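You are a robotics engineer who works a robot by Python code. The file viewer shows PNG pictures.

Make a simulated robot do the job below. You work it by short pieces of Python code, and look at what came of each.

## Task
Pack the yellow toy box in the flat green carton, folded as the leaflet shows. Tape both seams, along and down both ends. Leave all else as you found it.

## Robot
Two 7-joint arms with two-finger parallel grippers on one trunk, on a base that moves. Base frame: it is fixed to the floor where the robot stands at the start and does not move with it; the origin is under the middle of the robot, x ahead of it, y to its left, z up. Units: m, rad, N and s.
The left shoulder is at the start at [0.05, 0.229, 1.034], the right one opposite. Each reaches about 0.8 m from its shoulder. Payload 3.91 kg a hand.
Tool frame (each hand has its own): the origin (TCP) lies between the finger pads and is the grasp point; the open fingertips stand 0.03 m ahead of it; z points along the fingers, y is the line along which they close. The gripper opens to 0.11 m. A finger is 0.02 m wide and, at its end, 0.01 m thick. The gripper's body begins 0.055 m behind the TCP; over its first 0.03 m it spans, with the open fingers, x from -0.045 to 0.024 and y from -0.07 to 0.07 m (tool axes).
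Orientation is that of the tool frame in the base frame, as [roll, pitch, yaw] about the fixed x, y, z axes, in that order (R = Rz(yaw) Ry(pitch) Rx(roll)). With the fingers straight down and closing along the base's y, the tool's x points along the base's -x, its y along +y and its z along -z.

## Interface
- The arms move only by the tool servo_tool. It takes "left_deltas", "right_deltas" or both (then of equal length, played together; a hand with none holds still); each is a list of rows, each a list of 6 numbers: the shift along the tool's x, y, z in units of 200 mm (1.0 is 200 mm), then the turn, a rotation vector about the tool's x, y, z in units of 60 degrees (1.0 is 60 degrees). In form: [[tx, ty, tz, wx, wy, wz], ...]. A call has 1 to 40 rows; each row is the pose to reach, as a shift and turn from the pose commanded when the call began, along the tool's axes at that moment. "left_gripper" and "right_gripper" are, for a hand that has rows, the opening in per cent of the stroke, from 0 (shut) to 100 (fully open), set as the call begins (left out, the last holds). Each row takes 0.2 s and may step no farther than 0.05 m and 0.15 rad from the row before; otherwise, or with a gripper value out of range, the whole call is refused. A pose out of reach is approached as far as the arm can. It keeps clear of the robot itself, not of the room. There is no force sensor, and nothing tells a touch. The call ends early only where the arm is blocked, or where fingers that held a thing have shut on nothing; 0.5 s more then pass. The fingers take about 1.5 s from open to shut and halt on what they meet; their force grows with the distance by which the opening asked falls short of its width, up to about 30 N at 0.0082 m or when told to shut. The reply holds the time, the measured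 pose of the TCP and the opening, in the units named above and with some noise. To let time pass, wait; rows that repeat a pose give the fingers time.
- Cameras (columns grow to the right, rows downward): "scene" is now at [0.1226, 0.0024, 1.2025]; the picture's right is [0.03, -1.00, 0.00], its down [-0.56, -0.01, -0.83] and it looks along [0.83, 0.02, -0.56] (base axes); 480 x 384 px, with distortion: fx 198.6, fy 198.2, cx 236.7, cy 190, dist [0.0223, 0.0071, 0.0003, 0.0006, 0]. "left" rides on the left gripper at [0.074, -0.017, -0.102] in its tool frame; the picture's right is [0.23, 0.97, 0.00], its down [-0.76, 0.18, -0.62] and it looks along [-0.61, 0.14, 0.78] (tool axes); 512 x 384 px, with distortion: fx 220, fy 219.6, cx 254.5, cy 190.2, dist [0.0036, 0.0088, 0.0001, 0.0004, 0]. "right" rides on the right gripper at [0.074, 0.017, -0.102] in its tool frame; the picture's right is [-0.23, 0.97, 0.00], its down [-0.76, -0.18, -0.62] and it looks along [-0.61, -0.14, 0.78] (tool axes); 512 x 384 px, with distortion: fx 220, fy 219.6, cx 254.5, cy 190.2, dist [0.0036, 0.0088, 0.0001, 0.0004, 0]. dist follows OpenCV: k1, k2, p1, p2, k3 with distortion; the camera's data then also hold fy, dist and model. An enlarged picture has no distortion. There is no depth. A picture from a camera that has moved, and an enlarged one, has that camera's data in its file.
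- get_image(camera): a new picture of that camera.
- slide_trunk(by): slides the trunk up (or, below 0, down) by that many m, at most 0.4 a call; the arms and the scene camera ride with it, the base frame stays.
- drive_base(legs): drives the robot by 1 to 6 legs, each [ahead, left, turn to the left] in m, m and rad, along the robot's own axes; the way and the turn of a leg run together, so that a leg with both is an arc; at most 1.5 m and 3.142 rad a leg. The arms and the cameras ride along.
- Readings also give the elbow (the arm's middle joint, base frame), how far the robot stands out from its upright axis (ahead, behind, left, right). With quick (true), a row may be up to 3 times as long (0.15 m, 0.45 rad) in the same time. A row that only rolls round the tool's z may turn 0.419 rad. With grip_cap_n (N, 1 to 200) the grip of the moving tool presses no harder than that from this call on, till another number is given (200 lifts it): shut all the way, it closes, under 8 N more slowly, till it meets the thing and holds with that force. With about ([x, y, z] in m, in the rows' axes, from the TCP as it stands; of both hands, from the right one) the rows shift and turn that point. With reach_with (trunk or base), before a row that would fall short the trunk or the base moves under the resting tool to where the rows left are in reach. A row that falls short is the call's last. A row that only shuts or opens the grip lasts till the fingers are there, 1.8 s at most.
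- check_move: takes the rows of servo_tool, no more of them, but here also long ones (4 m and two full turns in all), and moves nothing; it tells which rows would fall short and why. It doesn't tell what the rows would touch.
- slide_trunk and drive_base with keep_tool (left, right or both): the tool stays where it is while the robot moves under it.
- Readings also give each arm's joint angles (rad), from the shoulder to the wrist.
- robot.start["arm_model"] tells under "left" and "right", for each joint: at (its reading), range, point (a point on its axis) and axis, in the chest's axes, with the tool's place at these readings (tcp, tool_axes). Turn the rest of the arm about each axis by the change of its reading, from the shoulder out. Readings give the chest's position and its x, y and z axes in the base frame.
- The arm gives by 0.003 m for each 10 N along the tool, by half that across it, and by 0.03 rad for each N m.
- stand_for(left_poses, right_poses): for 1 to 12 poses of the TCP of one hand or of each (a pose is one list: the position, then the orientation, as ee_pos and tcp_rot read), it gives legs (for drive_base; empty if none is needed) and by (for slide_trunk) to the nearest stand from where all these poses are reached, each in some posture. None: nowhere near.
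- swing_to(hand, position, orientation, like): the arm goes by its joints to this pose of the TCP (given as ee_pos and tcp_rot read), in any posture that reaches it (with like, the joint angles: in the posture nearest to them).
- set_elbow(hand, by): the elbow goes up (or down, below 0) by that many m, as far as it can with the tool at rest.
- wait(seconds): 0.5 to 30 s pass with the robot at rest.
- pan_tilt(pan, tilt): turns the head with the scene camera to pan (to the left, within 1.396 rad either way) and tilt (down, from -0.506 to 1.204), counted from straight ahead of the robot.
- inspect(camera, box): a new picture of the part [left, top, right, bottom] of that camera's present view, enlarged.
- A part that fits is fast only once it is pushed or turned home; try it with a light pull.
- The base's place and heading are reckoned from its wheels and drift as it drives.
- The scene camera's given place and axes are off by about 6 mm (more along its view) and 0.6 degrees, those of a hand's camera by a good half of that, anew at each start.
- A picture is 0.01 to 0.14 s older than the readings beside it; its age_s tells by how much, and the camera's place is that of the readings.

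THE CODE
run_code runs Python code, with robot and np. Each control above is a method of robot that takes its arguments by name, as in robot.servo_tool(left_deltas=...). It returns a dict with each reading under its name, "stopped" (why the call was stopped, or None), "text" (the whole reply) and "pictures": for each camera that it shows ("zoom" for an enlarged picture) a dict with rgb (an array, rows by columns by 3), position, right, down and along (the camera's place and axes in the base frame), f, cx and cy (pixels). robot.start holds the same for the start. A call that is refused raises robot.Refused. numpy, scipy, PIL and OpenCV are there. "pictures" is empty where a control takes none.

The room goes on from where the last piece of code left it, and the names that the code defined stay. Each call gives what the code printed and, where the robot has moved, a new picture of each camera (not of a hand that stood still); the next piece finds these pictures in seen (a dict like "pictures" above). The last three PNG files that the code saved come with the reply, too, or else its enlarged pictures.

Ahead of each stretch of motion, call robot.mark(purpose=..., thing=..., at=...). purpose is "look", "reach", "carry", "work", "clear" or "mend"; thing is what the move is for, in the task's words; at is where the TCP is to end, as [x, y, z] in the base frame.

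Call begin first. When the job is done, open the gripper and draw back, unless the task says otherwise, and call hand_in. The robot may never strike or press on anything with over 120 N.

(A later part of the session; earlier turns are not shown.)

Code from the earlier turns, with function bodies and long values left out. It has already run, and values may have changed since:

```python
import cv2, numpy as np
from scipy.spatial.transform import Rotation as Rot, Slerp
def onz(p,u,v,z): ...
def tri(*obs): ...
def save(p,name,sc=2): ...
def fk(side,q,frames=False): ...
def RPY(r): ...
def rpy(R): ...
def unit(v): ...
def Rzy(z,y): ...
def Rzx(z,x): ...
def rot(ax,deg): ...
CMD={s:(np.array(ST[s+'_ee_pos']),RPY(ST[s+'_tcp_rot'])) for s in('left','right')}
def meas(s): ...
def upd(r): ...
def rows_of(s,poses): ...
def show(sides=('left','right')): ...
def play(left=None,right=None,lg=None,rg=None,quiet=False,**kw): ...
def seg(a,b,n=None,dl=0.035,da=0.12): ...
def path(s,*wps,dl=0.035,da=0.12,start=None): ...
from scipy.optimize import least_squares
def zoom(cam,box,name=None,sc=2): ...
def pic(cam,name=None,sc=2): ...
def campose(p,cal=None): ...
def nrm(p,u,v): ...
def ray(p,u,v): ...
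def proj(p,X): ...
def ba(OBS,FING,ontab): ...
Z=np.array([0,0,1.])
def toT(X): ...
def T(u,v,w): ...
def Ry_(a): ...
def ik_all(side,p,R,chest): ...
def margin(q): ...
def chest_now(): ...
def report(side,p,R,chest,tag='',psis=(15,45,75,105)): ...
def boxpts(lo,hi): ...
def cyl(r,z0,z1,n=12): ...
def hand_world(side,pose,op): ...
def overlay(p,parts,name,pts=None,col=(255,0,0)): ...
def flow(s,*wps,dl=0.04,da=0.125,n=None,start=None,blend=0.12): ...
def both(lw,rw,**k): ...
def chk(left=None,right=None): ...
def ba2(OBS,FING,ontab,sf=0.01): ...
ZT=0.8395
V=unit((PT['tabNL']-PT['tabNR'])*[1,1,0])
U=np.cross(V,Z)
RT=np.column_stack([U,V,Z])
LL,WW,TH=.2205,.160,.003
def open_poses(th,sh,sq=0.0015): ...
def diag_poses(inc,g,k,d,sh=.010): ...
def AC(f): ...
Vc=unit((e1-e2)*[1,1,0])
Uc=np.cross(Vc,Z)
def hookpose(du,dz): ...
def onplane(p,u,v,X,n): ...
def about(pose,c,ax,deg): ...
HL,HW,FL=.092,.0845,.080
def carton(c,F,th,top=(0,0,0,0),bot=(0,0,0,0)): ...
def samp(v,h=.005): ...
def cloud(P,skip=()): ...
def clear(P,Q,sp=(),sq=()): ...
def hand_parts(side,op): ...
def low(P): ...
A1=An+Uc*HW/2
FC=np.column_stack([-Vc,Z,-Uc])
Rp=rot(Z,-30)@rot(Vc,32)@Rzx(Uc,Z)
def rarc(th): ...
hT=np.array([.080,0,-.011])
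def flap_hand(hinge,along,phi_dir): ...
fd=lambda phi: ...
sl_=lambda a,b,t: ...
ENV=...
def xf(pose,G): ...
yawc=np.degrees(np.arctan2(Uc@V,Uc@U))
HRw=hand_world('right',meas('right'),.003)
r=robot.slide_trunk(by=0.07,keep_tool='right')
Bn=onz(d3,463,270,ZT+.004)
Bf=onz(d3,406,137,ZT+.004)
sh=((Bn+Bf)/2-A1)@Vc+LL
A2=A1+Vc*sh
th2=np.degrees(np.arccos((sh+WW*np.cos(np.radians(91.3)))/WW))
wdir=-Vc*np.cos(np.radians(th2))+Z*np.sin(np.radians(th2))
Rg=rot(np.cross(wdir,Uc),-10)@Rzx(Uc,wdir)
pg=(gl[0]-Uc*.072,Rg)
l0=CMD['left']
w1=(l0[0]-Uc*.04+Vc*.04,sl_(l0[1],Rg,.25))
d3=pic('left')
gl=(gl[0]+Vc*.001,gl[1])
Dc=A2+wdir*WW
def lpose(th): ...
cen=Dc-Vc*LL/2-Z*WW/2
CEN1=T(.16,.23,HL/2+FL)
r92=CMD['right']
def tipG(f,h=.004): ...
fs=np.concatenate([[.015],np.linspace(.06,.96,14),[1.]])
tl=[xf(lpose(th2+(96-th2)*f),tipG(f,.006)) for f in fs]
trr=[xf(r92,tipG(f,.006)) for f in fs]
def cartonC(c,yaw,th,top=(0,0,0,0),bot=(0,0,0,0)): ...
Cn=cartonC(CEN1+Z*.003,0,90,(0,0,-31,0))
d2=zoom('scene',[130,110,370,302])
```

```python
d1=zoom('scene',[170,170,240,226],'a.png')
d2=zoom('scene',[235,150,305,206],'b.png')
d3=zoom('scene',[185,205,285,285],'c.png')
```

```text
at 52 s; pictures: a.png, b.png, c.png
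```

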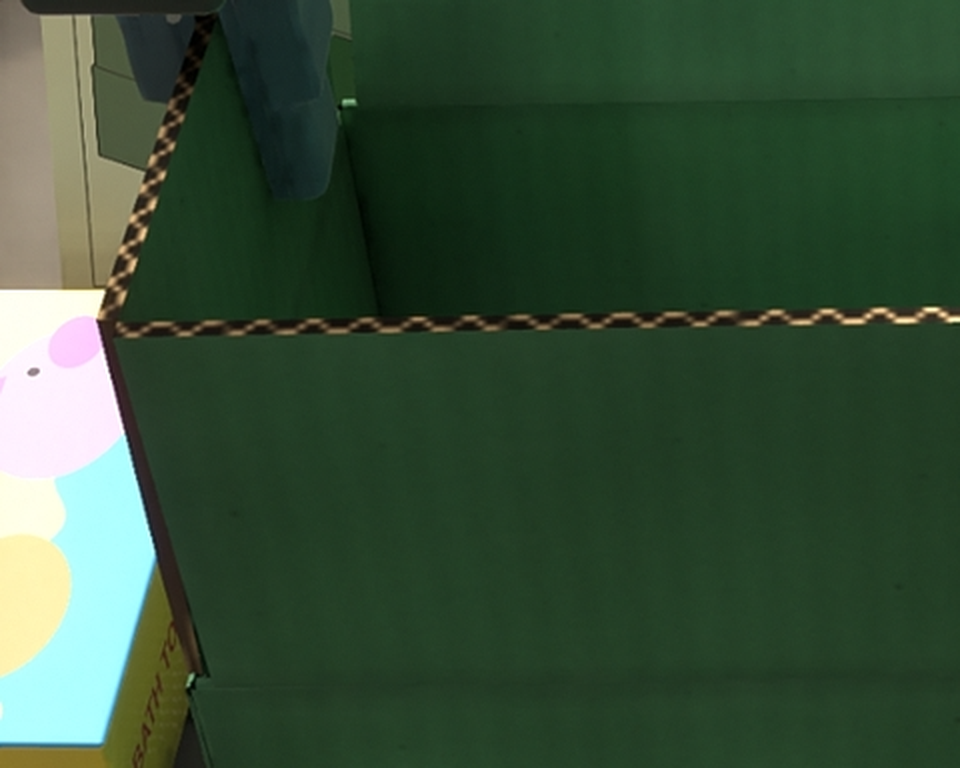

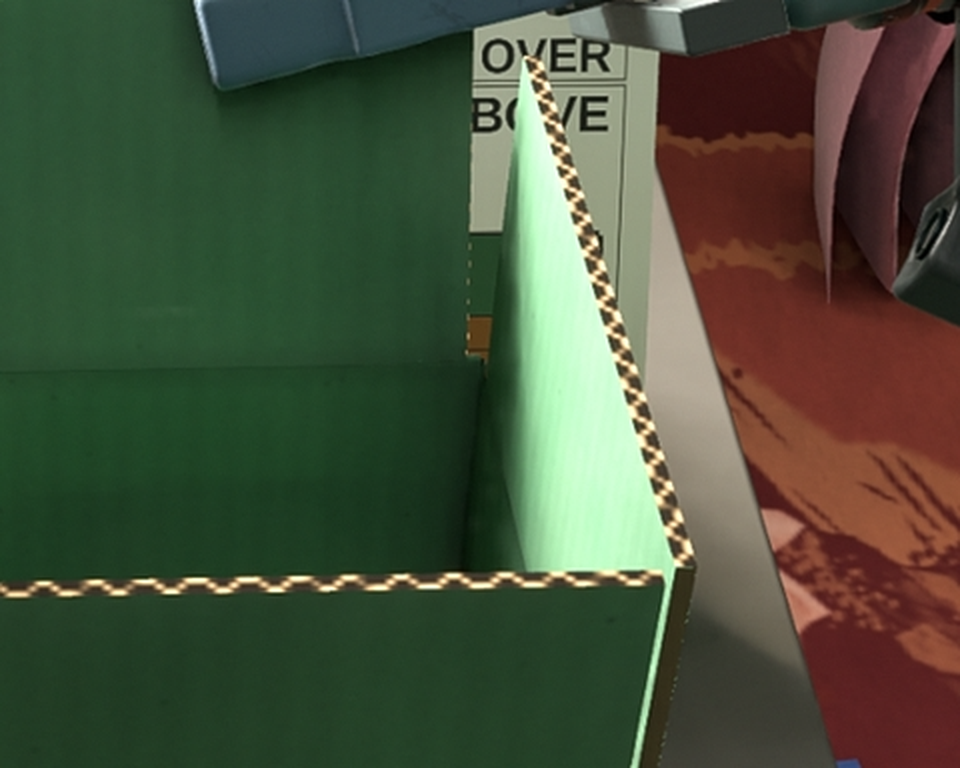

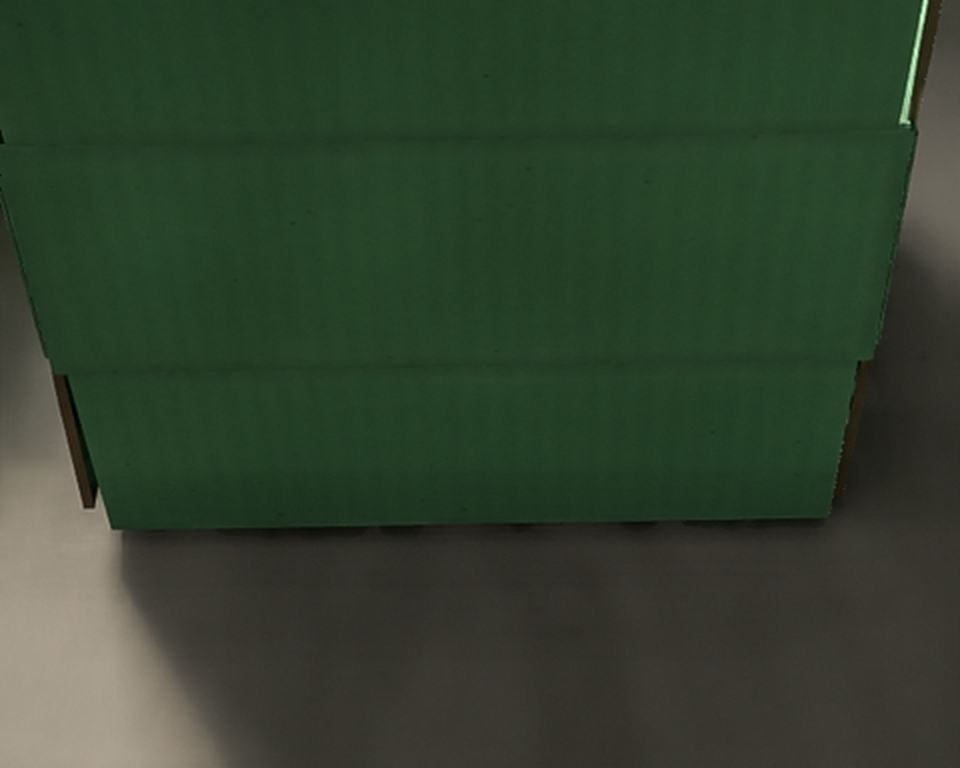

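```python
l0,r0=CMD['left'],CMD['right']
l1_=(l0[0]-Z*.006,l0[1]);r1_=(r0[0]-Z*.006,r0[1])
play(left=seg(l0,l1_,n=2),right=seg(r0,r1_,n=2))
CC=T(.16,.23,0)
HZW=HL/2+FL+HW/2;HZL=HL+FL
def wfold(side,c,yaw,phi,hz,r=.058,lean=32,off=0.):
    s=1 if side=='left' else -1;Ry=rot(Z,yaw);o=s*Ry@V;u=Ry@U;a=np.radians(phi);l=np.radians(lean)
    f=Z*np.cos(a)-o*np.sin(a);n=o*np.cos(a)+Z*np.sin(a)
    R=Rzx(-Z*np.cos(l)-o*np.sin(l),u);inner=-o*np.cos(l)+Z*np.sin(l)
    X=c+o*LL/2+Z*hz+f*r+n*(TH+.003+off)
    return (X-inner*.0075-R[:,2]*.027,R)
pl=wfold('left',CC,0,0,HZW,off=.014);pr=wfold('right',CC,0,0,HZW,off=.014)
l2_=(l1_[0]-U*.138,l0[1]);l3_=(l1_[0]-U*.122+V*.012,l0[1]);l4_=(l1_[0]-U*.118+V*.06+Z*.01,sl_(l0[1],pl[1],.3))
robot.mark(purpose='work',thing='flat green carton',at=l2_[0].tolist())
tl=[l1_]*2+flow('left',l2_,dl=.03)
if chk(left=tl): play(left=tl,lg=24)
d2=zoom('scene',[130,110,370,302]);overlay(d2,cartonC(CEN1,0,90,(-35,0,-31,0)),'a.png')
```

```text
left p [ 0.633  -0.0906  1.0719] err mm [-1.8 -2.6  9.1] rot err [-0.1 -1.1 -0. ] open 0.0028 q [1.4, 0.522, -1.264, 1.635, 1.267, -1.7, -2.101] elb [0.4132, 0.1342, 1.1894]
right p [ 0.754  -0.2689  1.0786] err mm [ 1.  -6.   7.8] rot err [ 1.1 -0.6 -0.9] open 0.003 q [1.484, 0.295, -2.011, 0.545, 0.201, 1.415, 1.829] elb [0.5219, -0.5229, 1.2004]
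t 52.5 chest [0.1341, -0.2704, 1.2334] base [0.135, -0.2663, 0.125] stopped None
every row is in reach
left p [ 0.5    -0.1037  1.0639] err mm [2.3 0.6 1.1] rot err [-0.1 -0.7  0.9] open 0.027 q [1.388, 0.686, -1.314, 2.182, 1.344, -1.744, -1.691] elb [0.3809, 0.1763, 1.192]
t 55.0 chest [0.1349, -0.2685, 1.2336] base [0.135, -0.2662, 0.125] stopped None
at 55 s; pictures: scene, right, left, a.png
```

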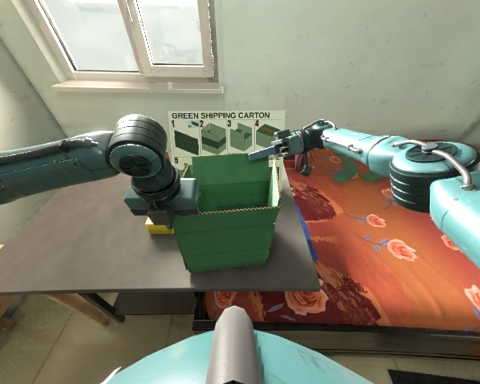

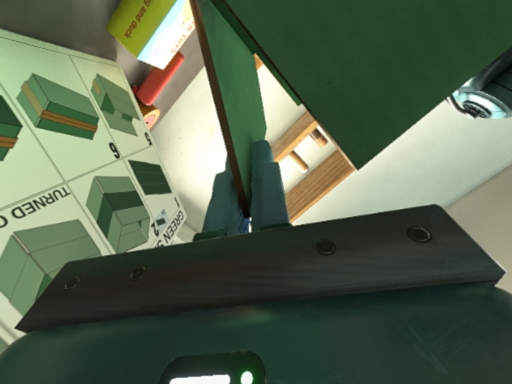

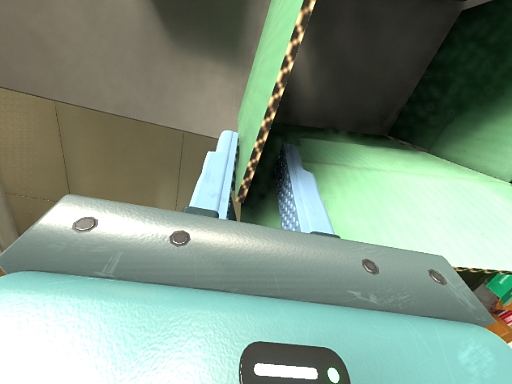

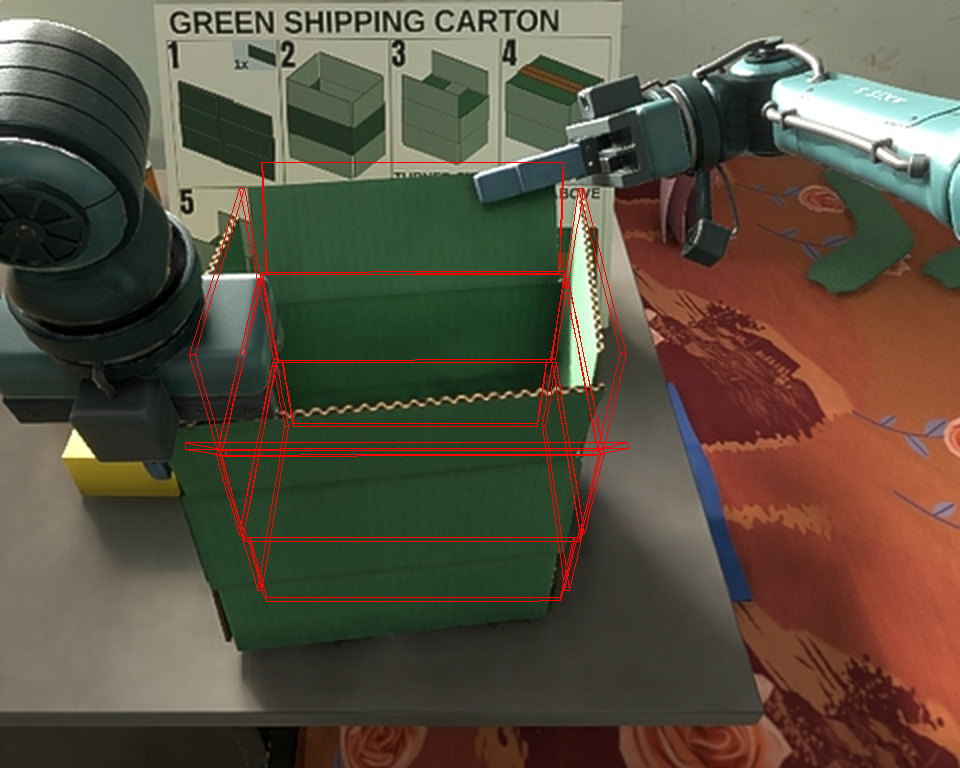

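```python
show()
d1=zoom('scene',[150,140,320,276],'a.png')
d3=pic('left','b.png');d4=pic('right','c.png')
```

```text
left p [ 0.5    -0.1037  1.0639] err mm [2.3 0.6 1.1] rot err [-0.1 -0.7  0.9] open 0.027 q [1.388, 0.686, -1.314, 2.182, 1.344, -1.744, -1.691] elb [0.3809, 0.1763, 1.192]
right p [ 0.7427 -0.2616  1.0739] err mm [-10.3   1.3   3.1] rot err [0.3 1.4 4. ] open 0.0046 q [1.466, 0.239, -2.019, 0.459, 0.187, 1.529, 1.855] elb [0.5211, -0.5094, 1.1922]
t 55.0 chest [0.1349, -0.2685, 1.2336] base [0.135, -0.2662, 0.125] stopped None
at 55 s; pictures: a.png, b.png, c.png
```

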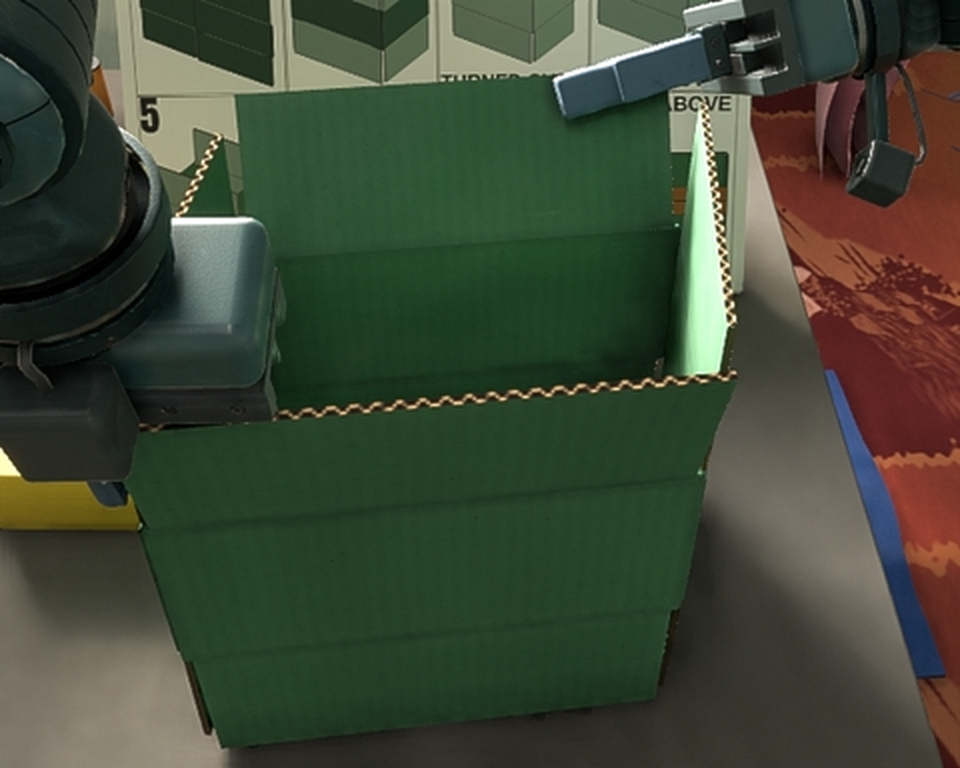

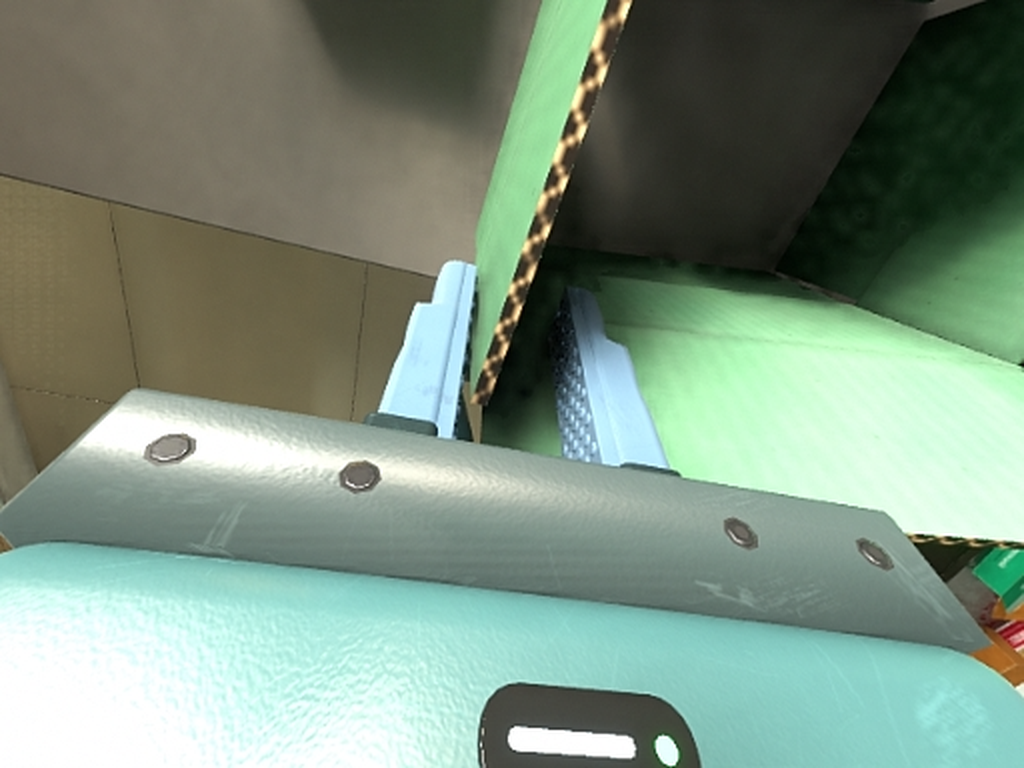

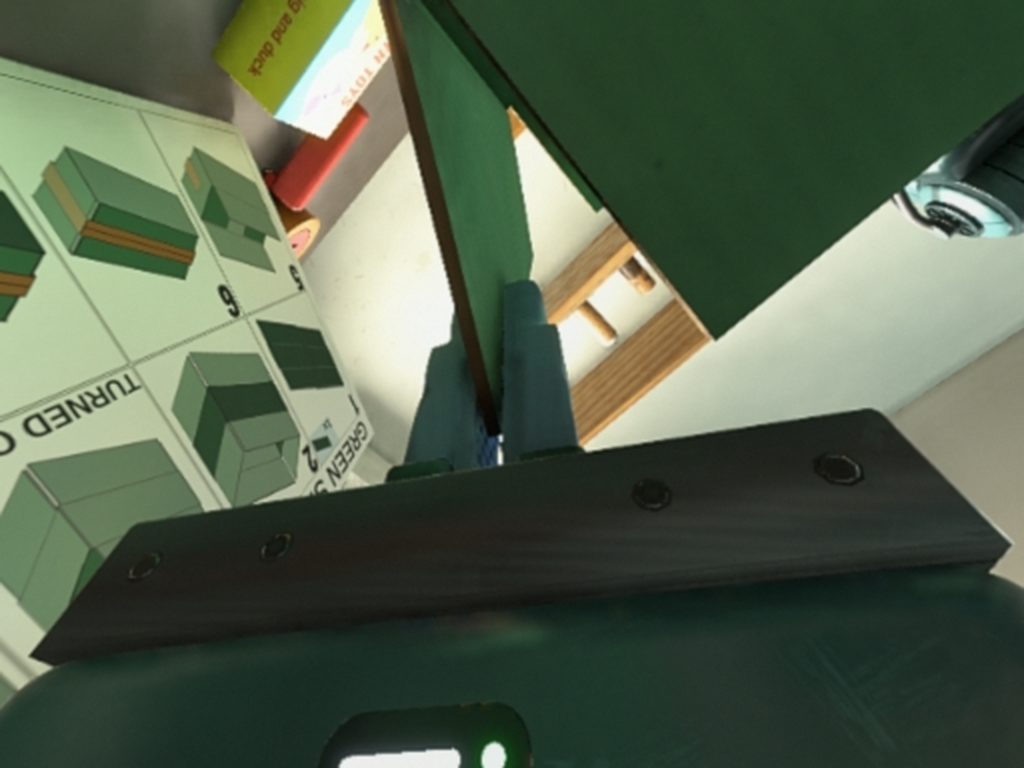

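```python
l0=CMD['left']
robot.mark(purpose='mend',thing='flat green carton',at=(l0[0]+Z*.036).tolist())
tl=[(l0[0]+U*du+Z*dz-V*dv,l0[1]) for du,dz,dv in((.012,.002,.002),(.026,.012,.006),(.024,.028,.009),(.012,.037,.010),(.0,.036,.010),(-.004,.035,.010))]
play(left=tl,right=[(CMD['right'][0]+Z*.002,CMD['right'][1])])
d2=zoom('scene',[130,110,370,302]);overlay(d2,cartonC(CEN1,0,90,(-35,0,-31,0)),'a.png')
d3=pic('left');overlay(d3,cartonC(CEN1,0,90,(-35,0,-31,0)),'b.png')
```

```text
left p [ 0.4958 -0.1146  1.0965] err mm [ 0.8  0.1 -1.3] rot err [ 0.1 -0.8  0.7] open 0.0267 q [1.524, 0.651, -1.332, 2.173, 1.468, -1.754, -1.648] elb [0.393, 0.1672, 1.2223]
right p [ 0.7432 -0.262   1.0748] err mm [-9.8  0.9  2. ] rot err [0.7 1.3 3.9] open 0.004 q [1.473, 0.25, -2.016, 0.475, 0.188, 1.522, 1.857] elb [0.5229, -0.51, 1.1941]
t 56.6 chest [0.1354, -0.2681, 1.231] base [0.135, -0.2663, 0.125] stopped None
at 57 s; pictures: scene, left, a.png, b.png
```

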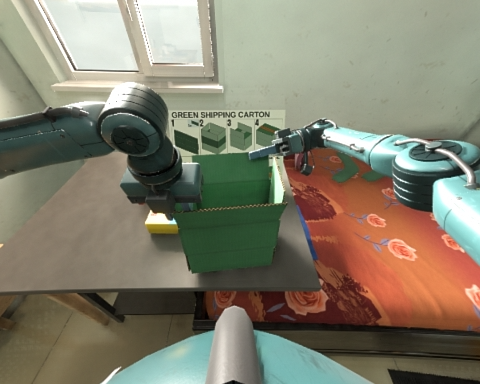

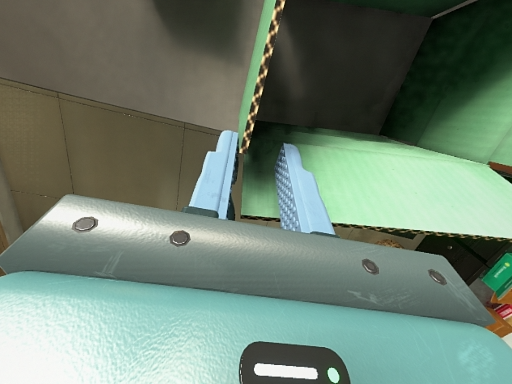

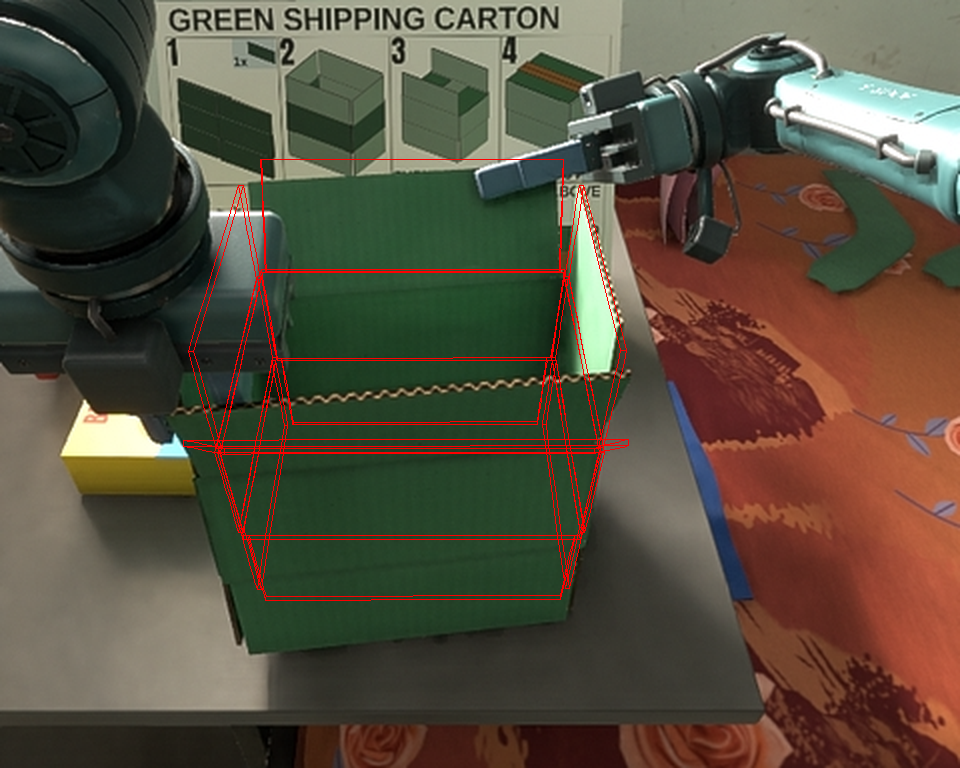

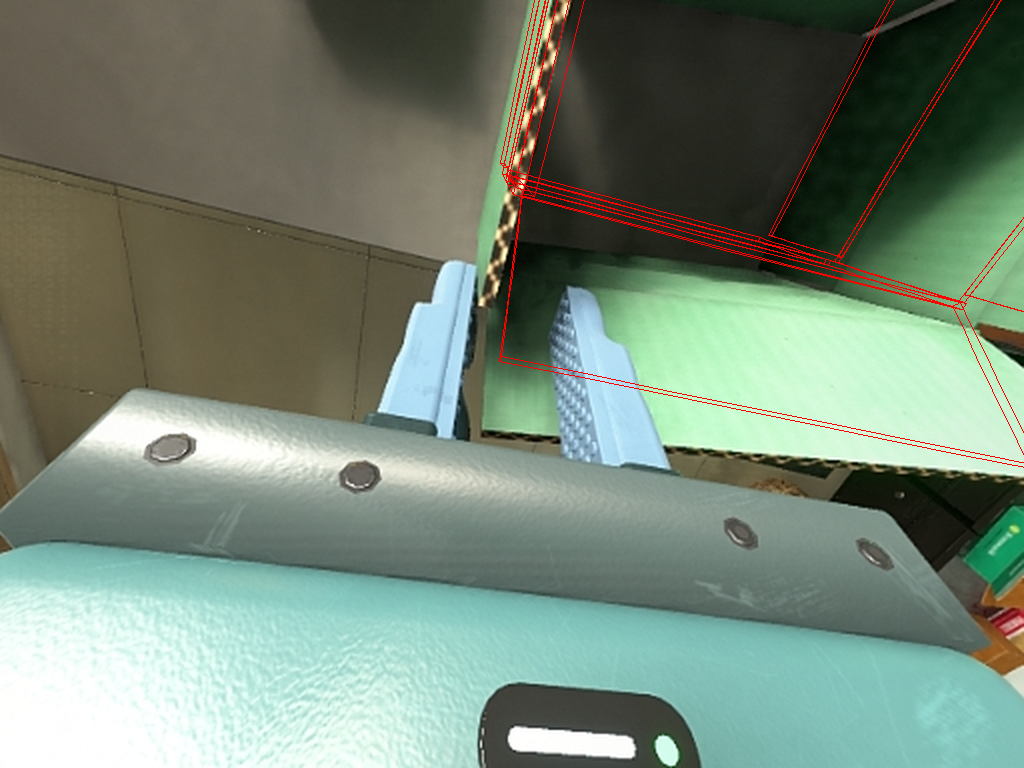

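```python
def cartonX(x):
    F=Rot.from_rotvec(np.radians(x[3:6])).as_matrix();F=RT@F@np.column_stack([[0,-1,0],[1,0,0],[0,0,1]]);t=np.radians(x[6]);c=T(*(x[:3]/1e3))
    return carton(c-F[:,0]*LL/2-(F[:,0]*np.cos(t)+F[:,1]*np.sin(t))*WW/2,F,x[6],x[7:11],x[11:15])
def fitc(obs,x0,sig=None):
    x0=np.array(x0,float);sig=np.array(sig if sig is not None else [50,50,3,3,3,20,20]+[30]*4+[10]*4,float)
    def res(x):
        P=cartonX(x);return np.concatenate([(proj(p,P[k][i])[0]-[u,v])/(p['f']*2*.003) for p,k,i,u,v in obs]+[(x-x0)/sig])
    s=least_squares(res,x0,loss='soft_l1');x=s.x
    print('centre',x[:3].round(1),'rot',x[3:6].round(1),'theta',x[6].round(1),'top',x[7:11].round(1),'bot',x[11:].round(1),'res',np.hypot(*s.fun[:2*len(obs)].reshape(-1,2).T).round(1))
    return x
obs=[(d2,'t0',1,171,414),(d2,'t0',5,631,375),(d2,'w0',1,194,478),(d2,'w0',0,222,581),(d2,'w0',4,584,546),(d2,'b0',1,249,654),(d2,'b0',5,565,621),(d2,'t2',7,248,184),(d2,'t1',7,577,196),(d2,'w2',3,560,281),
 (d3,'t0',3,482,429),(d3,'t3',5,478,307),(d3,'b2',3,861,37),(d3,'t1',2,977,325)]
x1=fitc(obs,[160,230,126,0,0,0,90,-10,0,-31,0,0,0,0,0])
overlay(d2,{**cartonX(x1),**{k:v for k,v in hand_world('left',meas('left'),.027).items() if k[0]=='f'}},'a.png');overlay(d3,cartonX(x1),'b.png')
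print(clear(hand_world('left',meas('left'),.027),{'t0':cartonX(x1)['t0']}))
```

```text
centre [133.7 233.6 137.2] rot [-0.2  5.8  6. ] theta 83.4 top [-21.   -1.6 -39.1  -0.7] bot [ 0.9 -0.  -0.6  0. ] res [4.2 1.8 1.1 1.3 1.6 1.  0.6 0.7 4.7 1.3 7.2 0.1 0.1 0.9]
0 f+/t0
at 57 s; pictures: a.png, b.png
```

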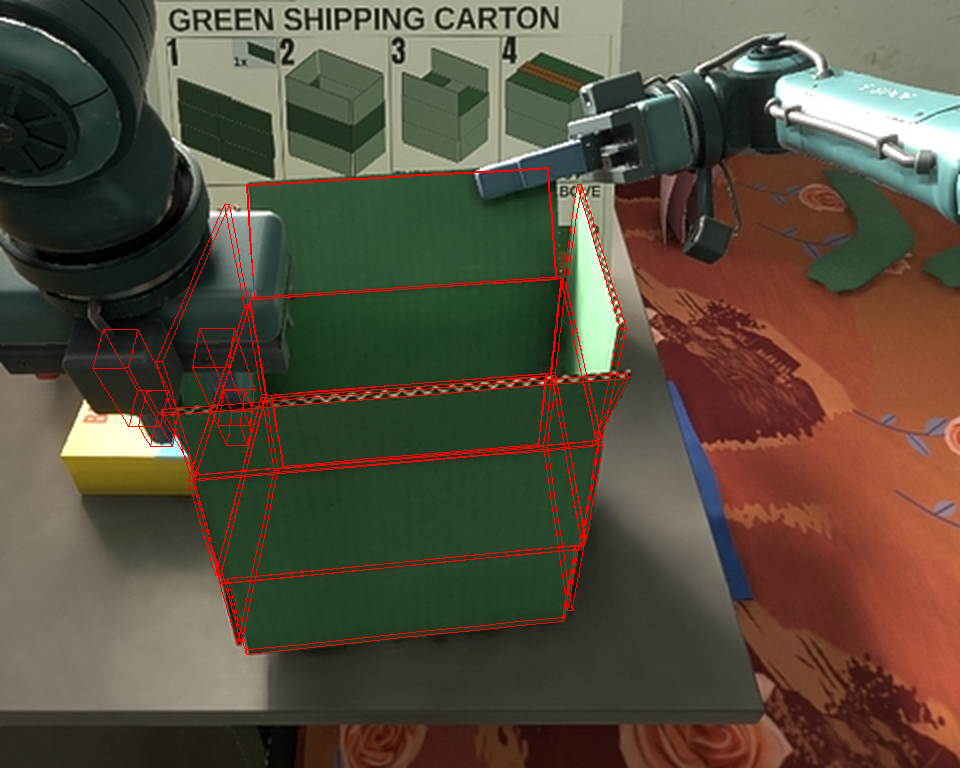

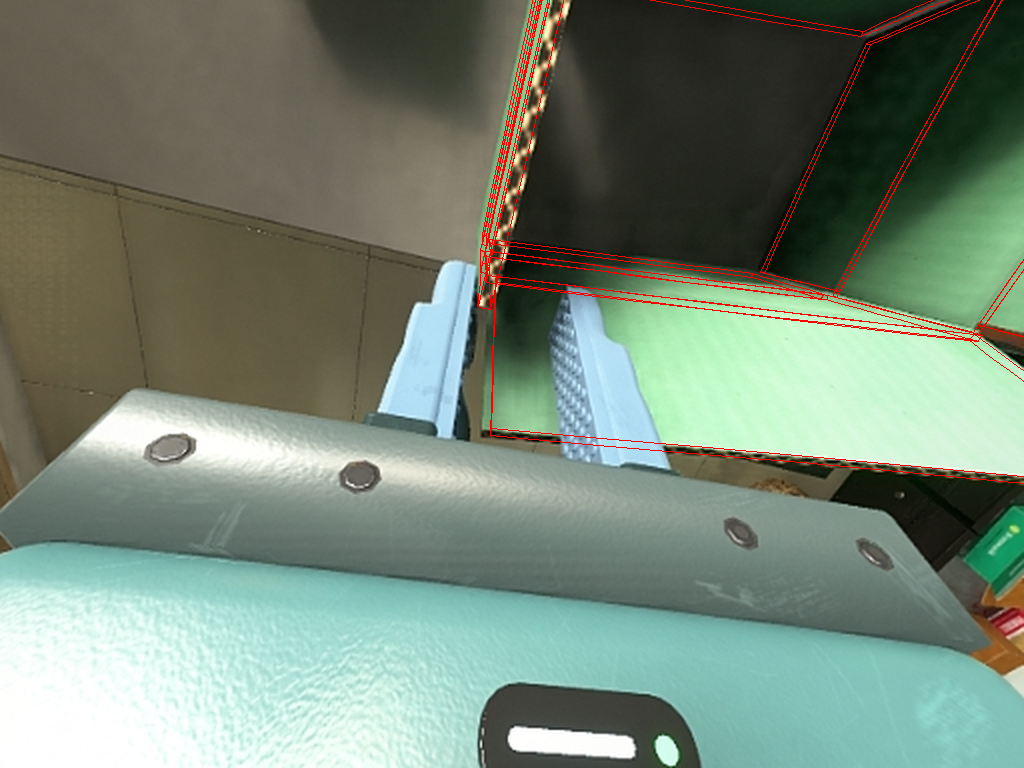

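```python
l0=CMD['left']
tl=flow('left',(l0[0]+U*.058-Z*.006,l0[1]),dl=.02)
play(left=tl);show(['right'])
d2=zoom('scene',[150,130,330,274]);overlay(d2,cartonC(CEN1,0,90,(0,0,-31,0)),'a.png')
d3=pic('left');overlay(d3,cartonC(CEN1,0,90,(0,0,-31,0)),'b.png')
```

```text
left p [ 0.5524 -0.108   1.0924] err mm [-0.1 -0.2  0.6] rot err [ 0.1 -0.  -0.1] open 0.0269 q [1.513, 0.611, -1.346, 1.958, 1.428, -1.723, -1.833] elb [0.3989, 0.1575, 1.2196]
t 58.1 chest [0.1351, -0.268, 1.231] base [0.135, -0.2662, 0.125] stopped None
right p [ 0.7523 -0.2638  1.0755] err mm [-0.7 -0.9  2.7] rot err [ 1.   0.  -0.1] open 0.003 q [1.484, 0.284, -2.009, 0.534, 0.199, 1.429, 1.838] elb [0.5191, -0.521, 1.196]
t 58.1 chest [0.1351, -0.268, 1.231] base [0.135, -0.2662, 0.125] stopped None
at 58 s; pictures: scene, right, left, a.png, b.png
```

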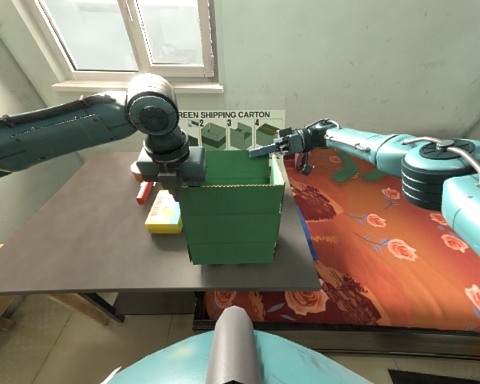

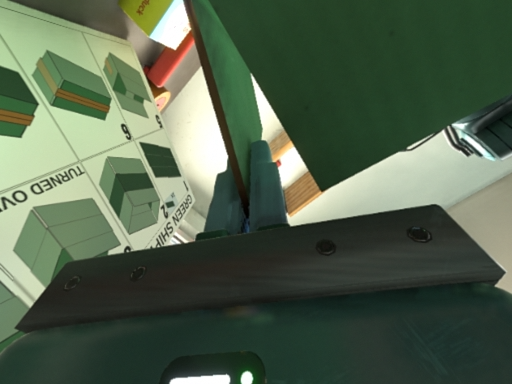

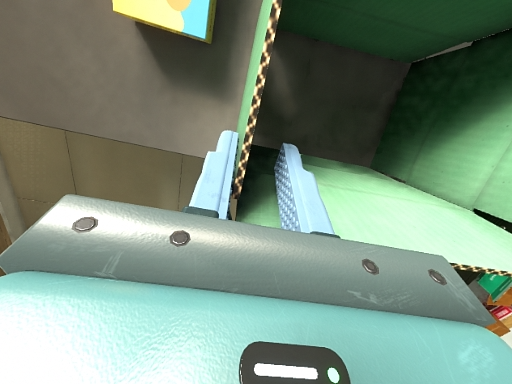

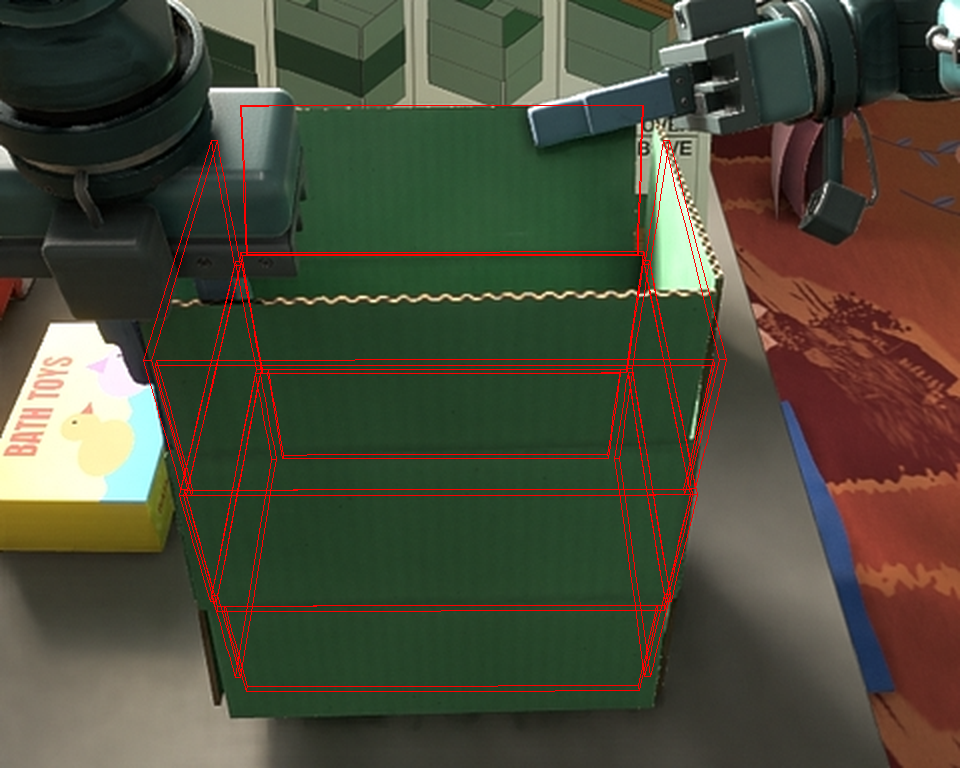

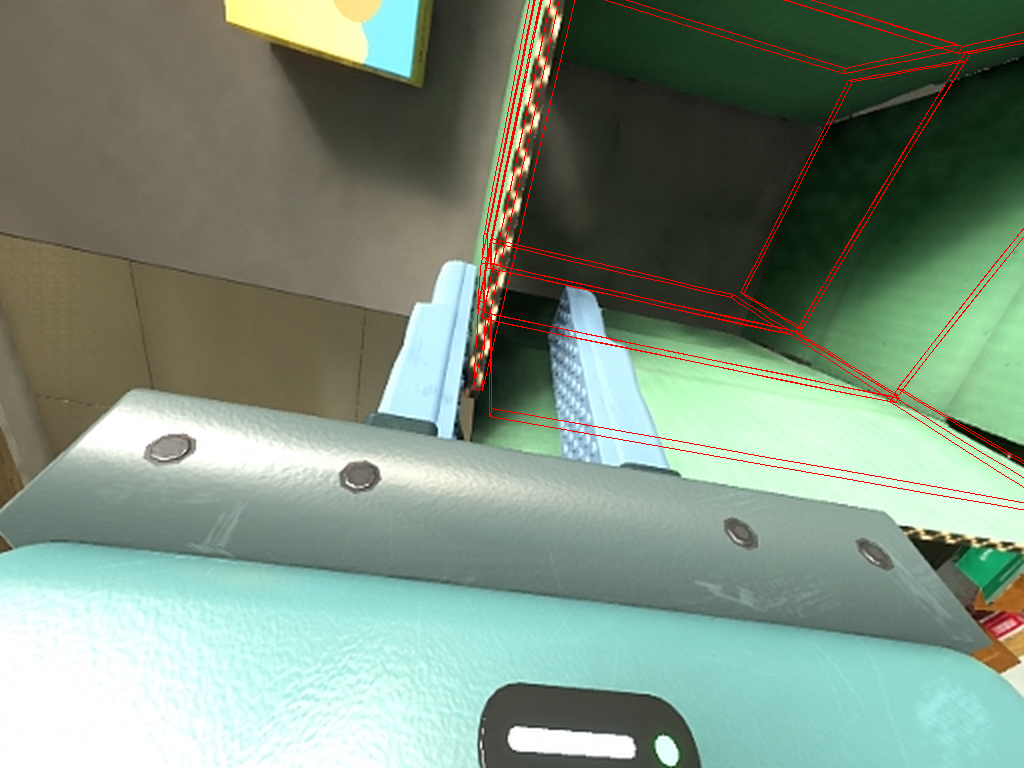

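```python
d1=zoom('scene',[240,140,310,196],'a.png');d5=zoom('scene',[170,180,290,276],'b.png');d4=pic('right','c.png')
```

```text
at 58 s; pictures: a.png, b.png, c.png
```

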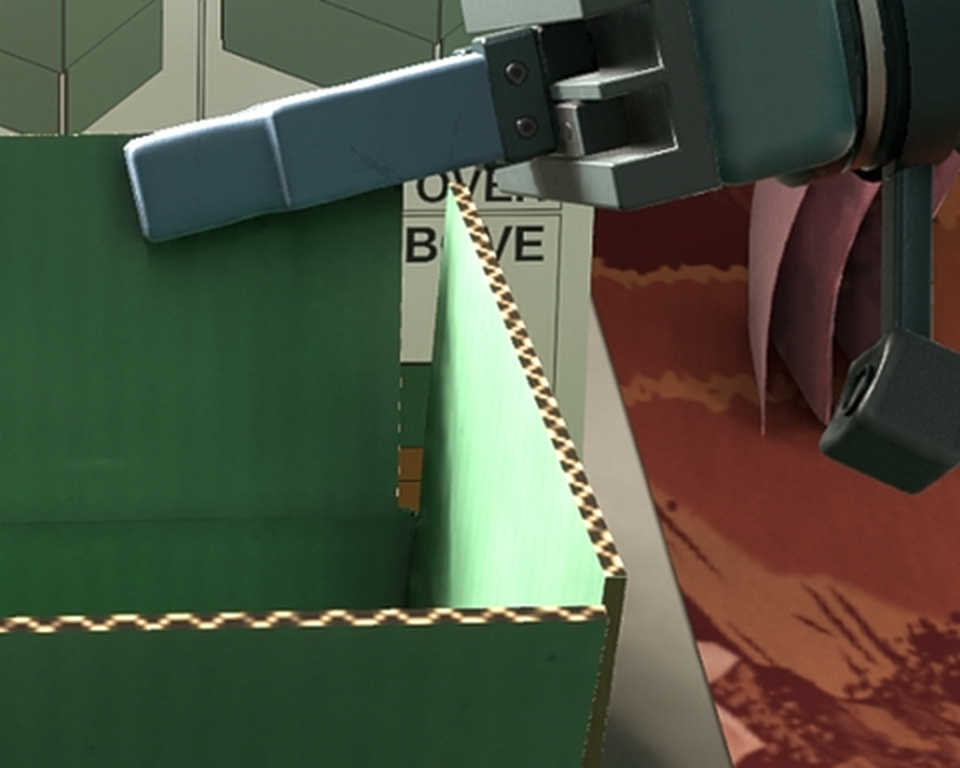

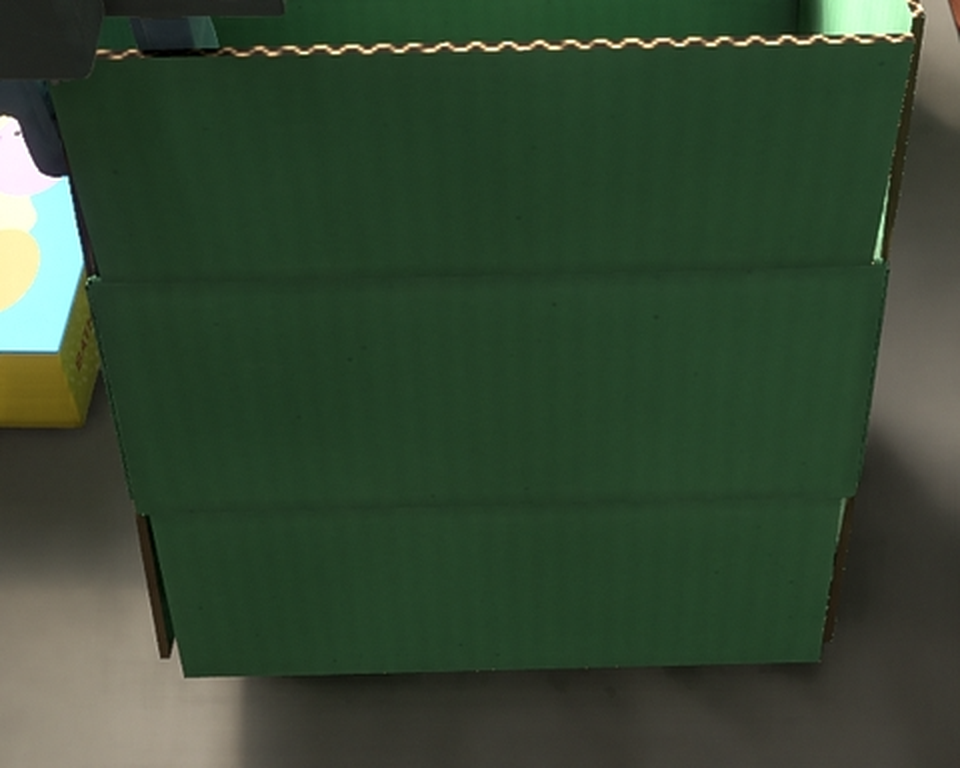

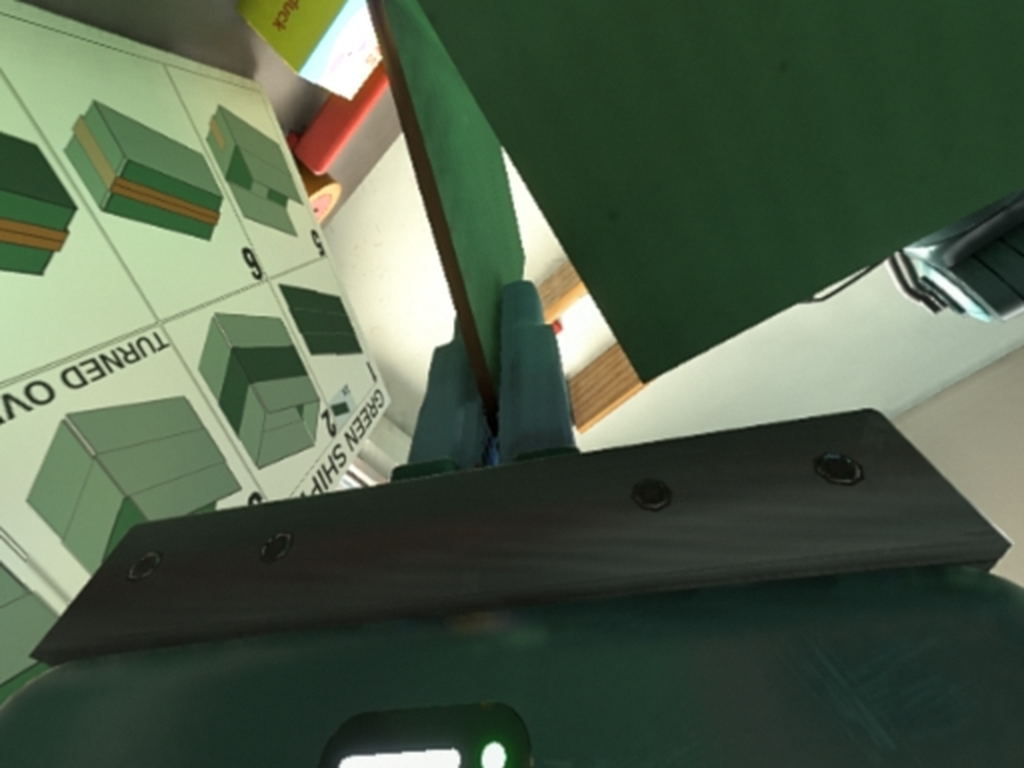

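```python
obs=[(d5,'t0',5,911,43),(d5,'w0',1,88,283),(d5,'w0',5,886,266),(d5,'w0',0,134,507),(d5,'w0',4,853,496),(d5,'b0',1,184,677),(d5,'b0',5,820,662),(d5,'b3',5,160,659),(d1,'t1',7,449,178),(d1,'t1',1,626,574),(d1,'w2',3,416,516),(d4,'t1',5,647,381),(d4,'t2',7,525,262),(d3,'t3',5,468,390),(d3,'b2',3,832,124),(d3,'t1',2,948,420)]
x1=fitc(obs,[155,230,136,0,7,0,88,0,0,-23,0,0,0,0,0],[50,50,20,3,10,20,20]+[30]*4+[10]*4)
r0=CMD['right'];l0=CMD['left'];hg=r0[0]+r0[1]@hT
r1_=about(r0,hg,V,-(x1[4]+2));r1_=(r1_[0]-Z*.001,r1_[1])
play(right=flow('right',r1_,n=3),left=flow('left',(l0[0]+Z*.004,l0[1]),n=3),quiet=True)
r2_=(r1_[0]-V*.085+Z*.012,r1_[1]);l1_=(l0[0]+Z*.045+U*.01,sl_(l0[1],pl[1],.15));l2_=(l0[0]+Z*.045+V*.05+U*.035,sl_(l0[1],pl[1],.6))
pr=wfold('right',CC,0,0,HZW,off=.022);pl=wfold('left',CC,0,0,HZW,off=.022)
tr=both([l1_,l2_,pl],[r2_,pr]);tr['right']=[r1_]*2+tr['right']
Cn=cartonC(CEN1,0,90,(0,0,-15,0))
print([clear(hand_world('right',p,.014),Cn) for p in tr['right']]);print([clear(hand_world('left',p,.027),Cn) for p in tr['left']])
robot.mark(purpose='reach',thing='flat green carton',at=pr[0].tolist())
if chk(**tr): play(**tr,rg=13)
d2=zoom('scene',[150,130,330,274]);overlay(d2,Cn,'a.png')
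d3=pic('left');overlay(d3,Cn,'b.png');d4=pic('right');overlay(d4,Cn,'c.png')
```

```text
centre [151.6 230.3 140.7] rot [-0.6 10.7  0.8] theta 88.2 top [ -8.1   1.8 -20.6   0.1] bot [ 1.3 -0.  -1.7 -0.9] res [0.6 0.6 0.3 1.4 0.6 0.4 0.3 0.4 1.  2.4 1.2 0.8 3.9 0.1 6.  3.9]
['0 f+tip/t2', '0 f+tip/t2', '0 f+tip/t2', '1 f+tip/t2', '17 f+tip/t1', '18 f+tip/t1', '16 f+tip/t1', '16 f+tip/t1', '14 f-tip/t1', '11 f-tip/t1', '10 f-tip/t1', '10 f-tip/t1', '10 f-tip/t1', '10 f-tip/t1', '10 f-tip/t1', '11 f-tip/t1', '11 f-tip/t1', '12 f-tip/t1', '12 f-tip/t1', '14 f-tip/t1', '14 f-tip/t1', '15 f-tip/t1']
['2 f-tip/t3', '2 f-tip/t3', '2 f-tip/t3', '9 f-tip/t3', '14 f-tip/t3', '18 f-tip/t3', '21 f-tip/t3', '21 f+tip/t3', '21 f+tip/t3', '22 f+tip/t3', '24 f+tip/t3', '24 f+tip/t3', '22 f+tip/t3', '18 f+tip/t3', '14 f+tip/t3', '9 f+tip/t3', '8 f+tip/t3', '9 f+tip/t3', '9 f+tip/t3', '9 f+tip/t3']
every row is in reach
left p [ 0.6051 -0.0474  1.086 ] err mm [ 0.4 -2.4  1.3] rot err [ 0.1  0.2 -0.2] open 0.0269 q [1.26, 0.826, -1.087, 1.637, 1.782, -1.45, -2.384] elb [0.3462, 0.2063, 1.1755]
right p [ 0.6439 -0.3628  1.0863] err mm [ 1.6 -2.2  1.6] rot err [0.1 0.  0.1] open 0.0142 q [1.995, 0.796, -2.126, 1.651, -0.796, 0.976, 0.529] elb [0.449, -0.6732, 1.3185]
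t 63.7 chest [0.1352, -0.2689, 1.2331] base [0.1349, -0.2663, 0.125] stopped None
at 65 s; pictures: scene, right, left, a.png, b.png, c.png
```

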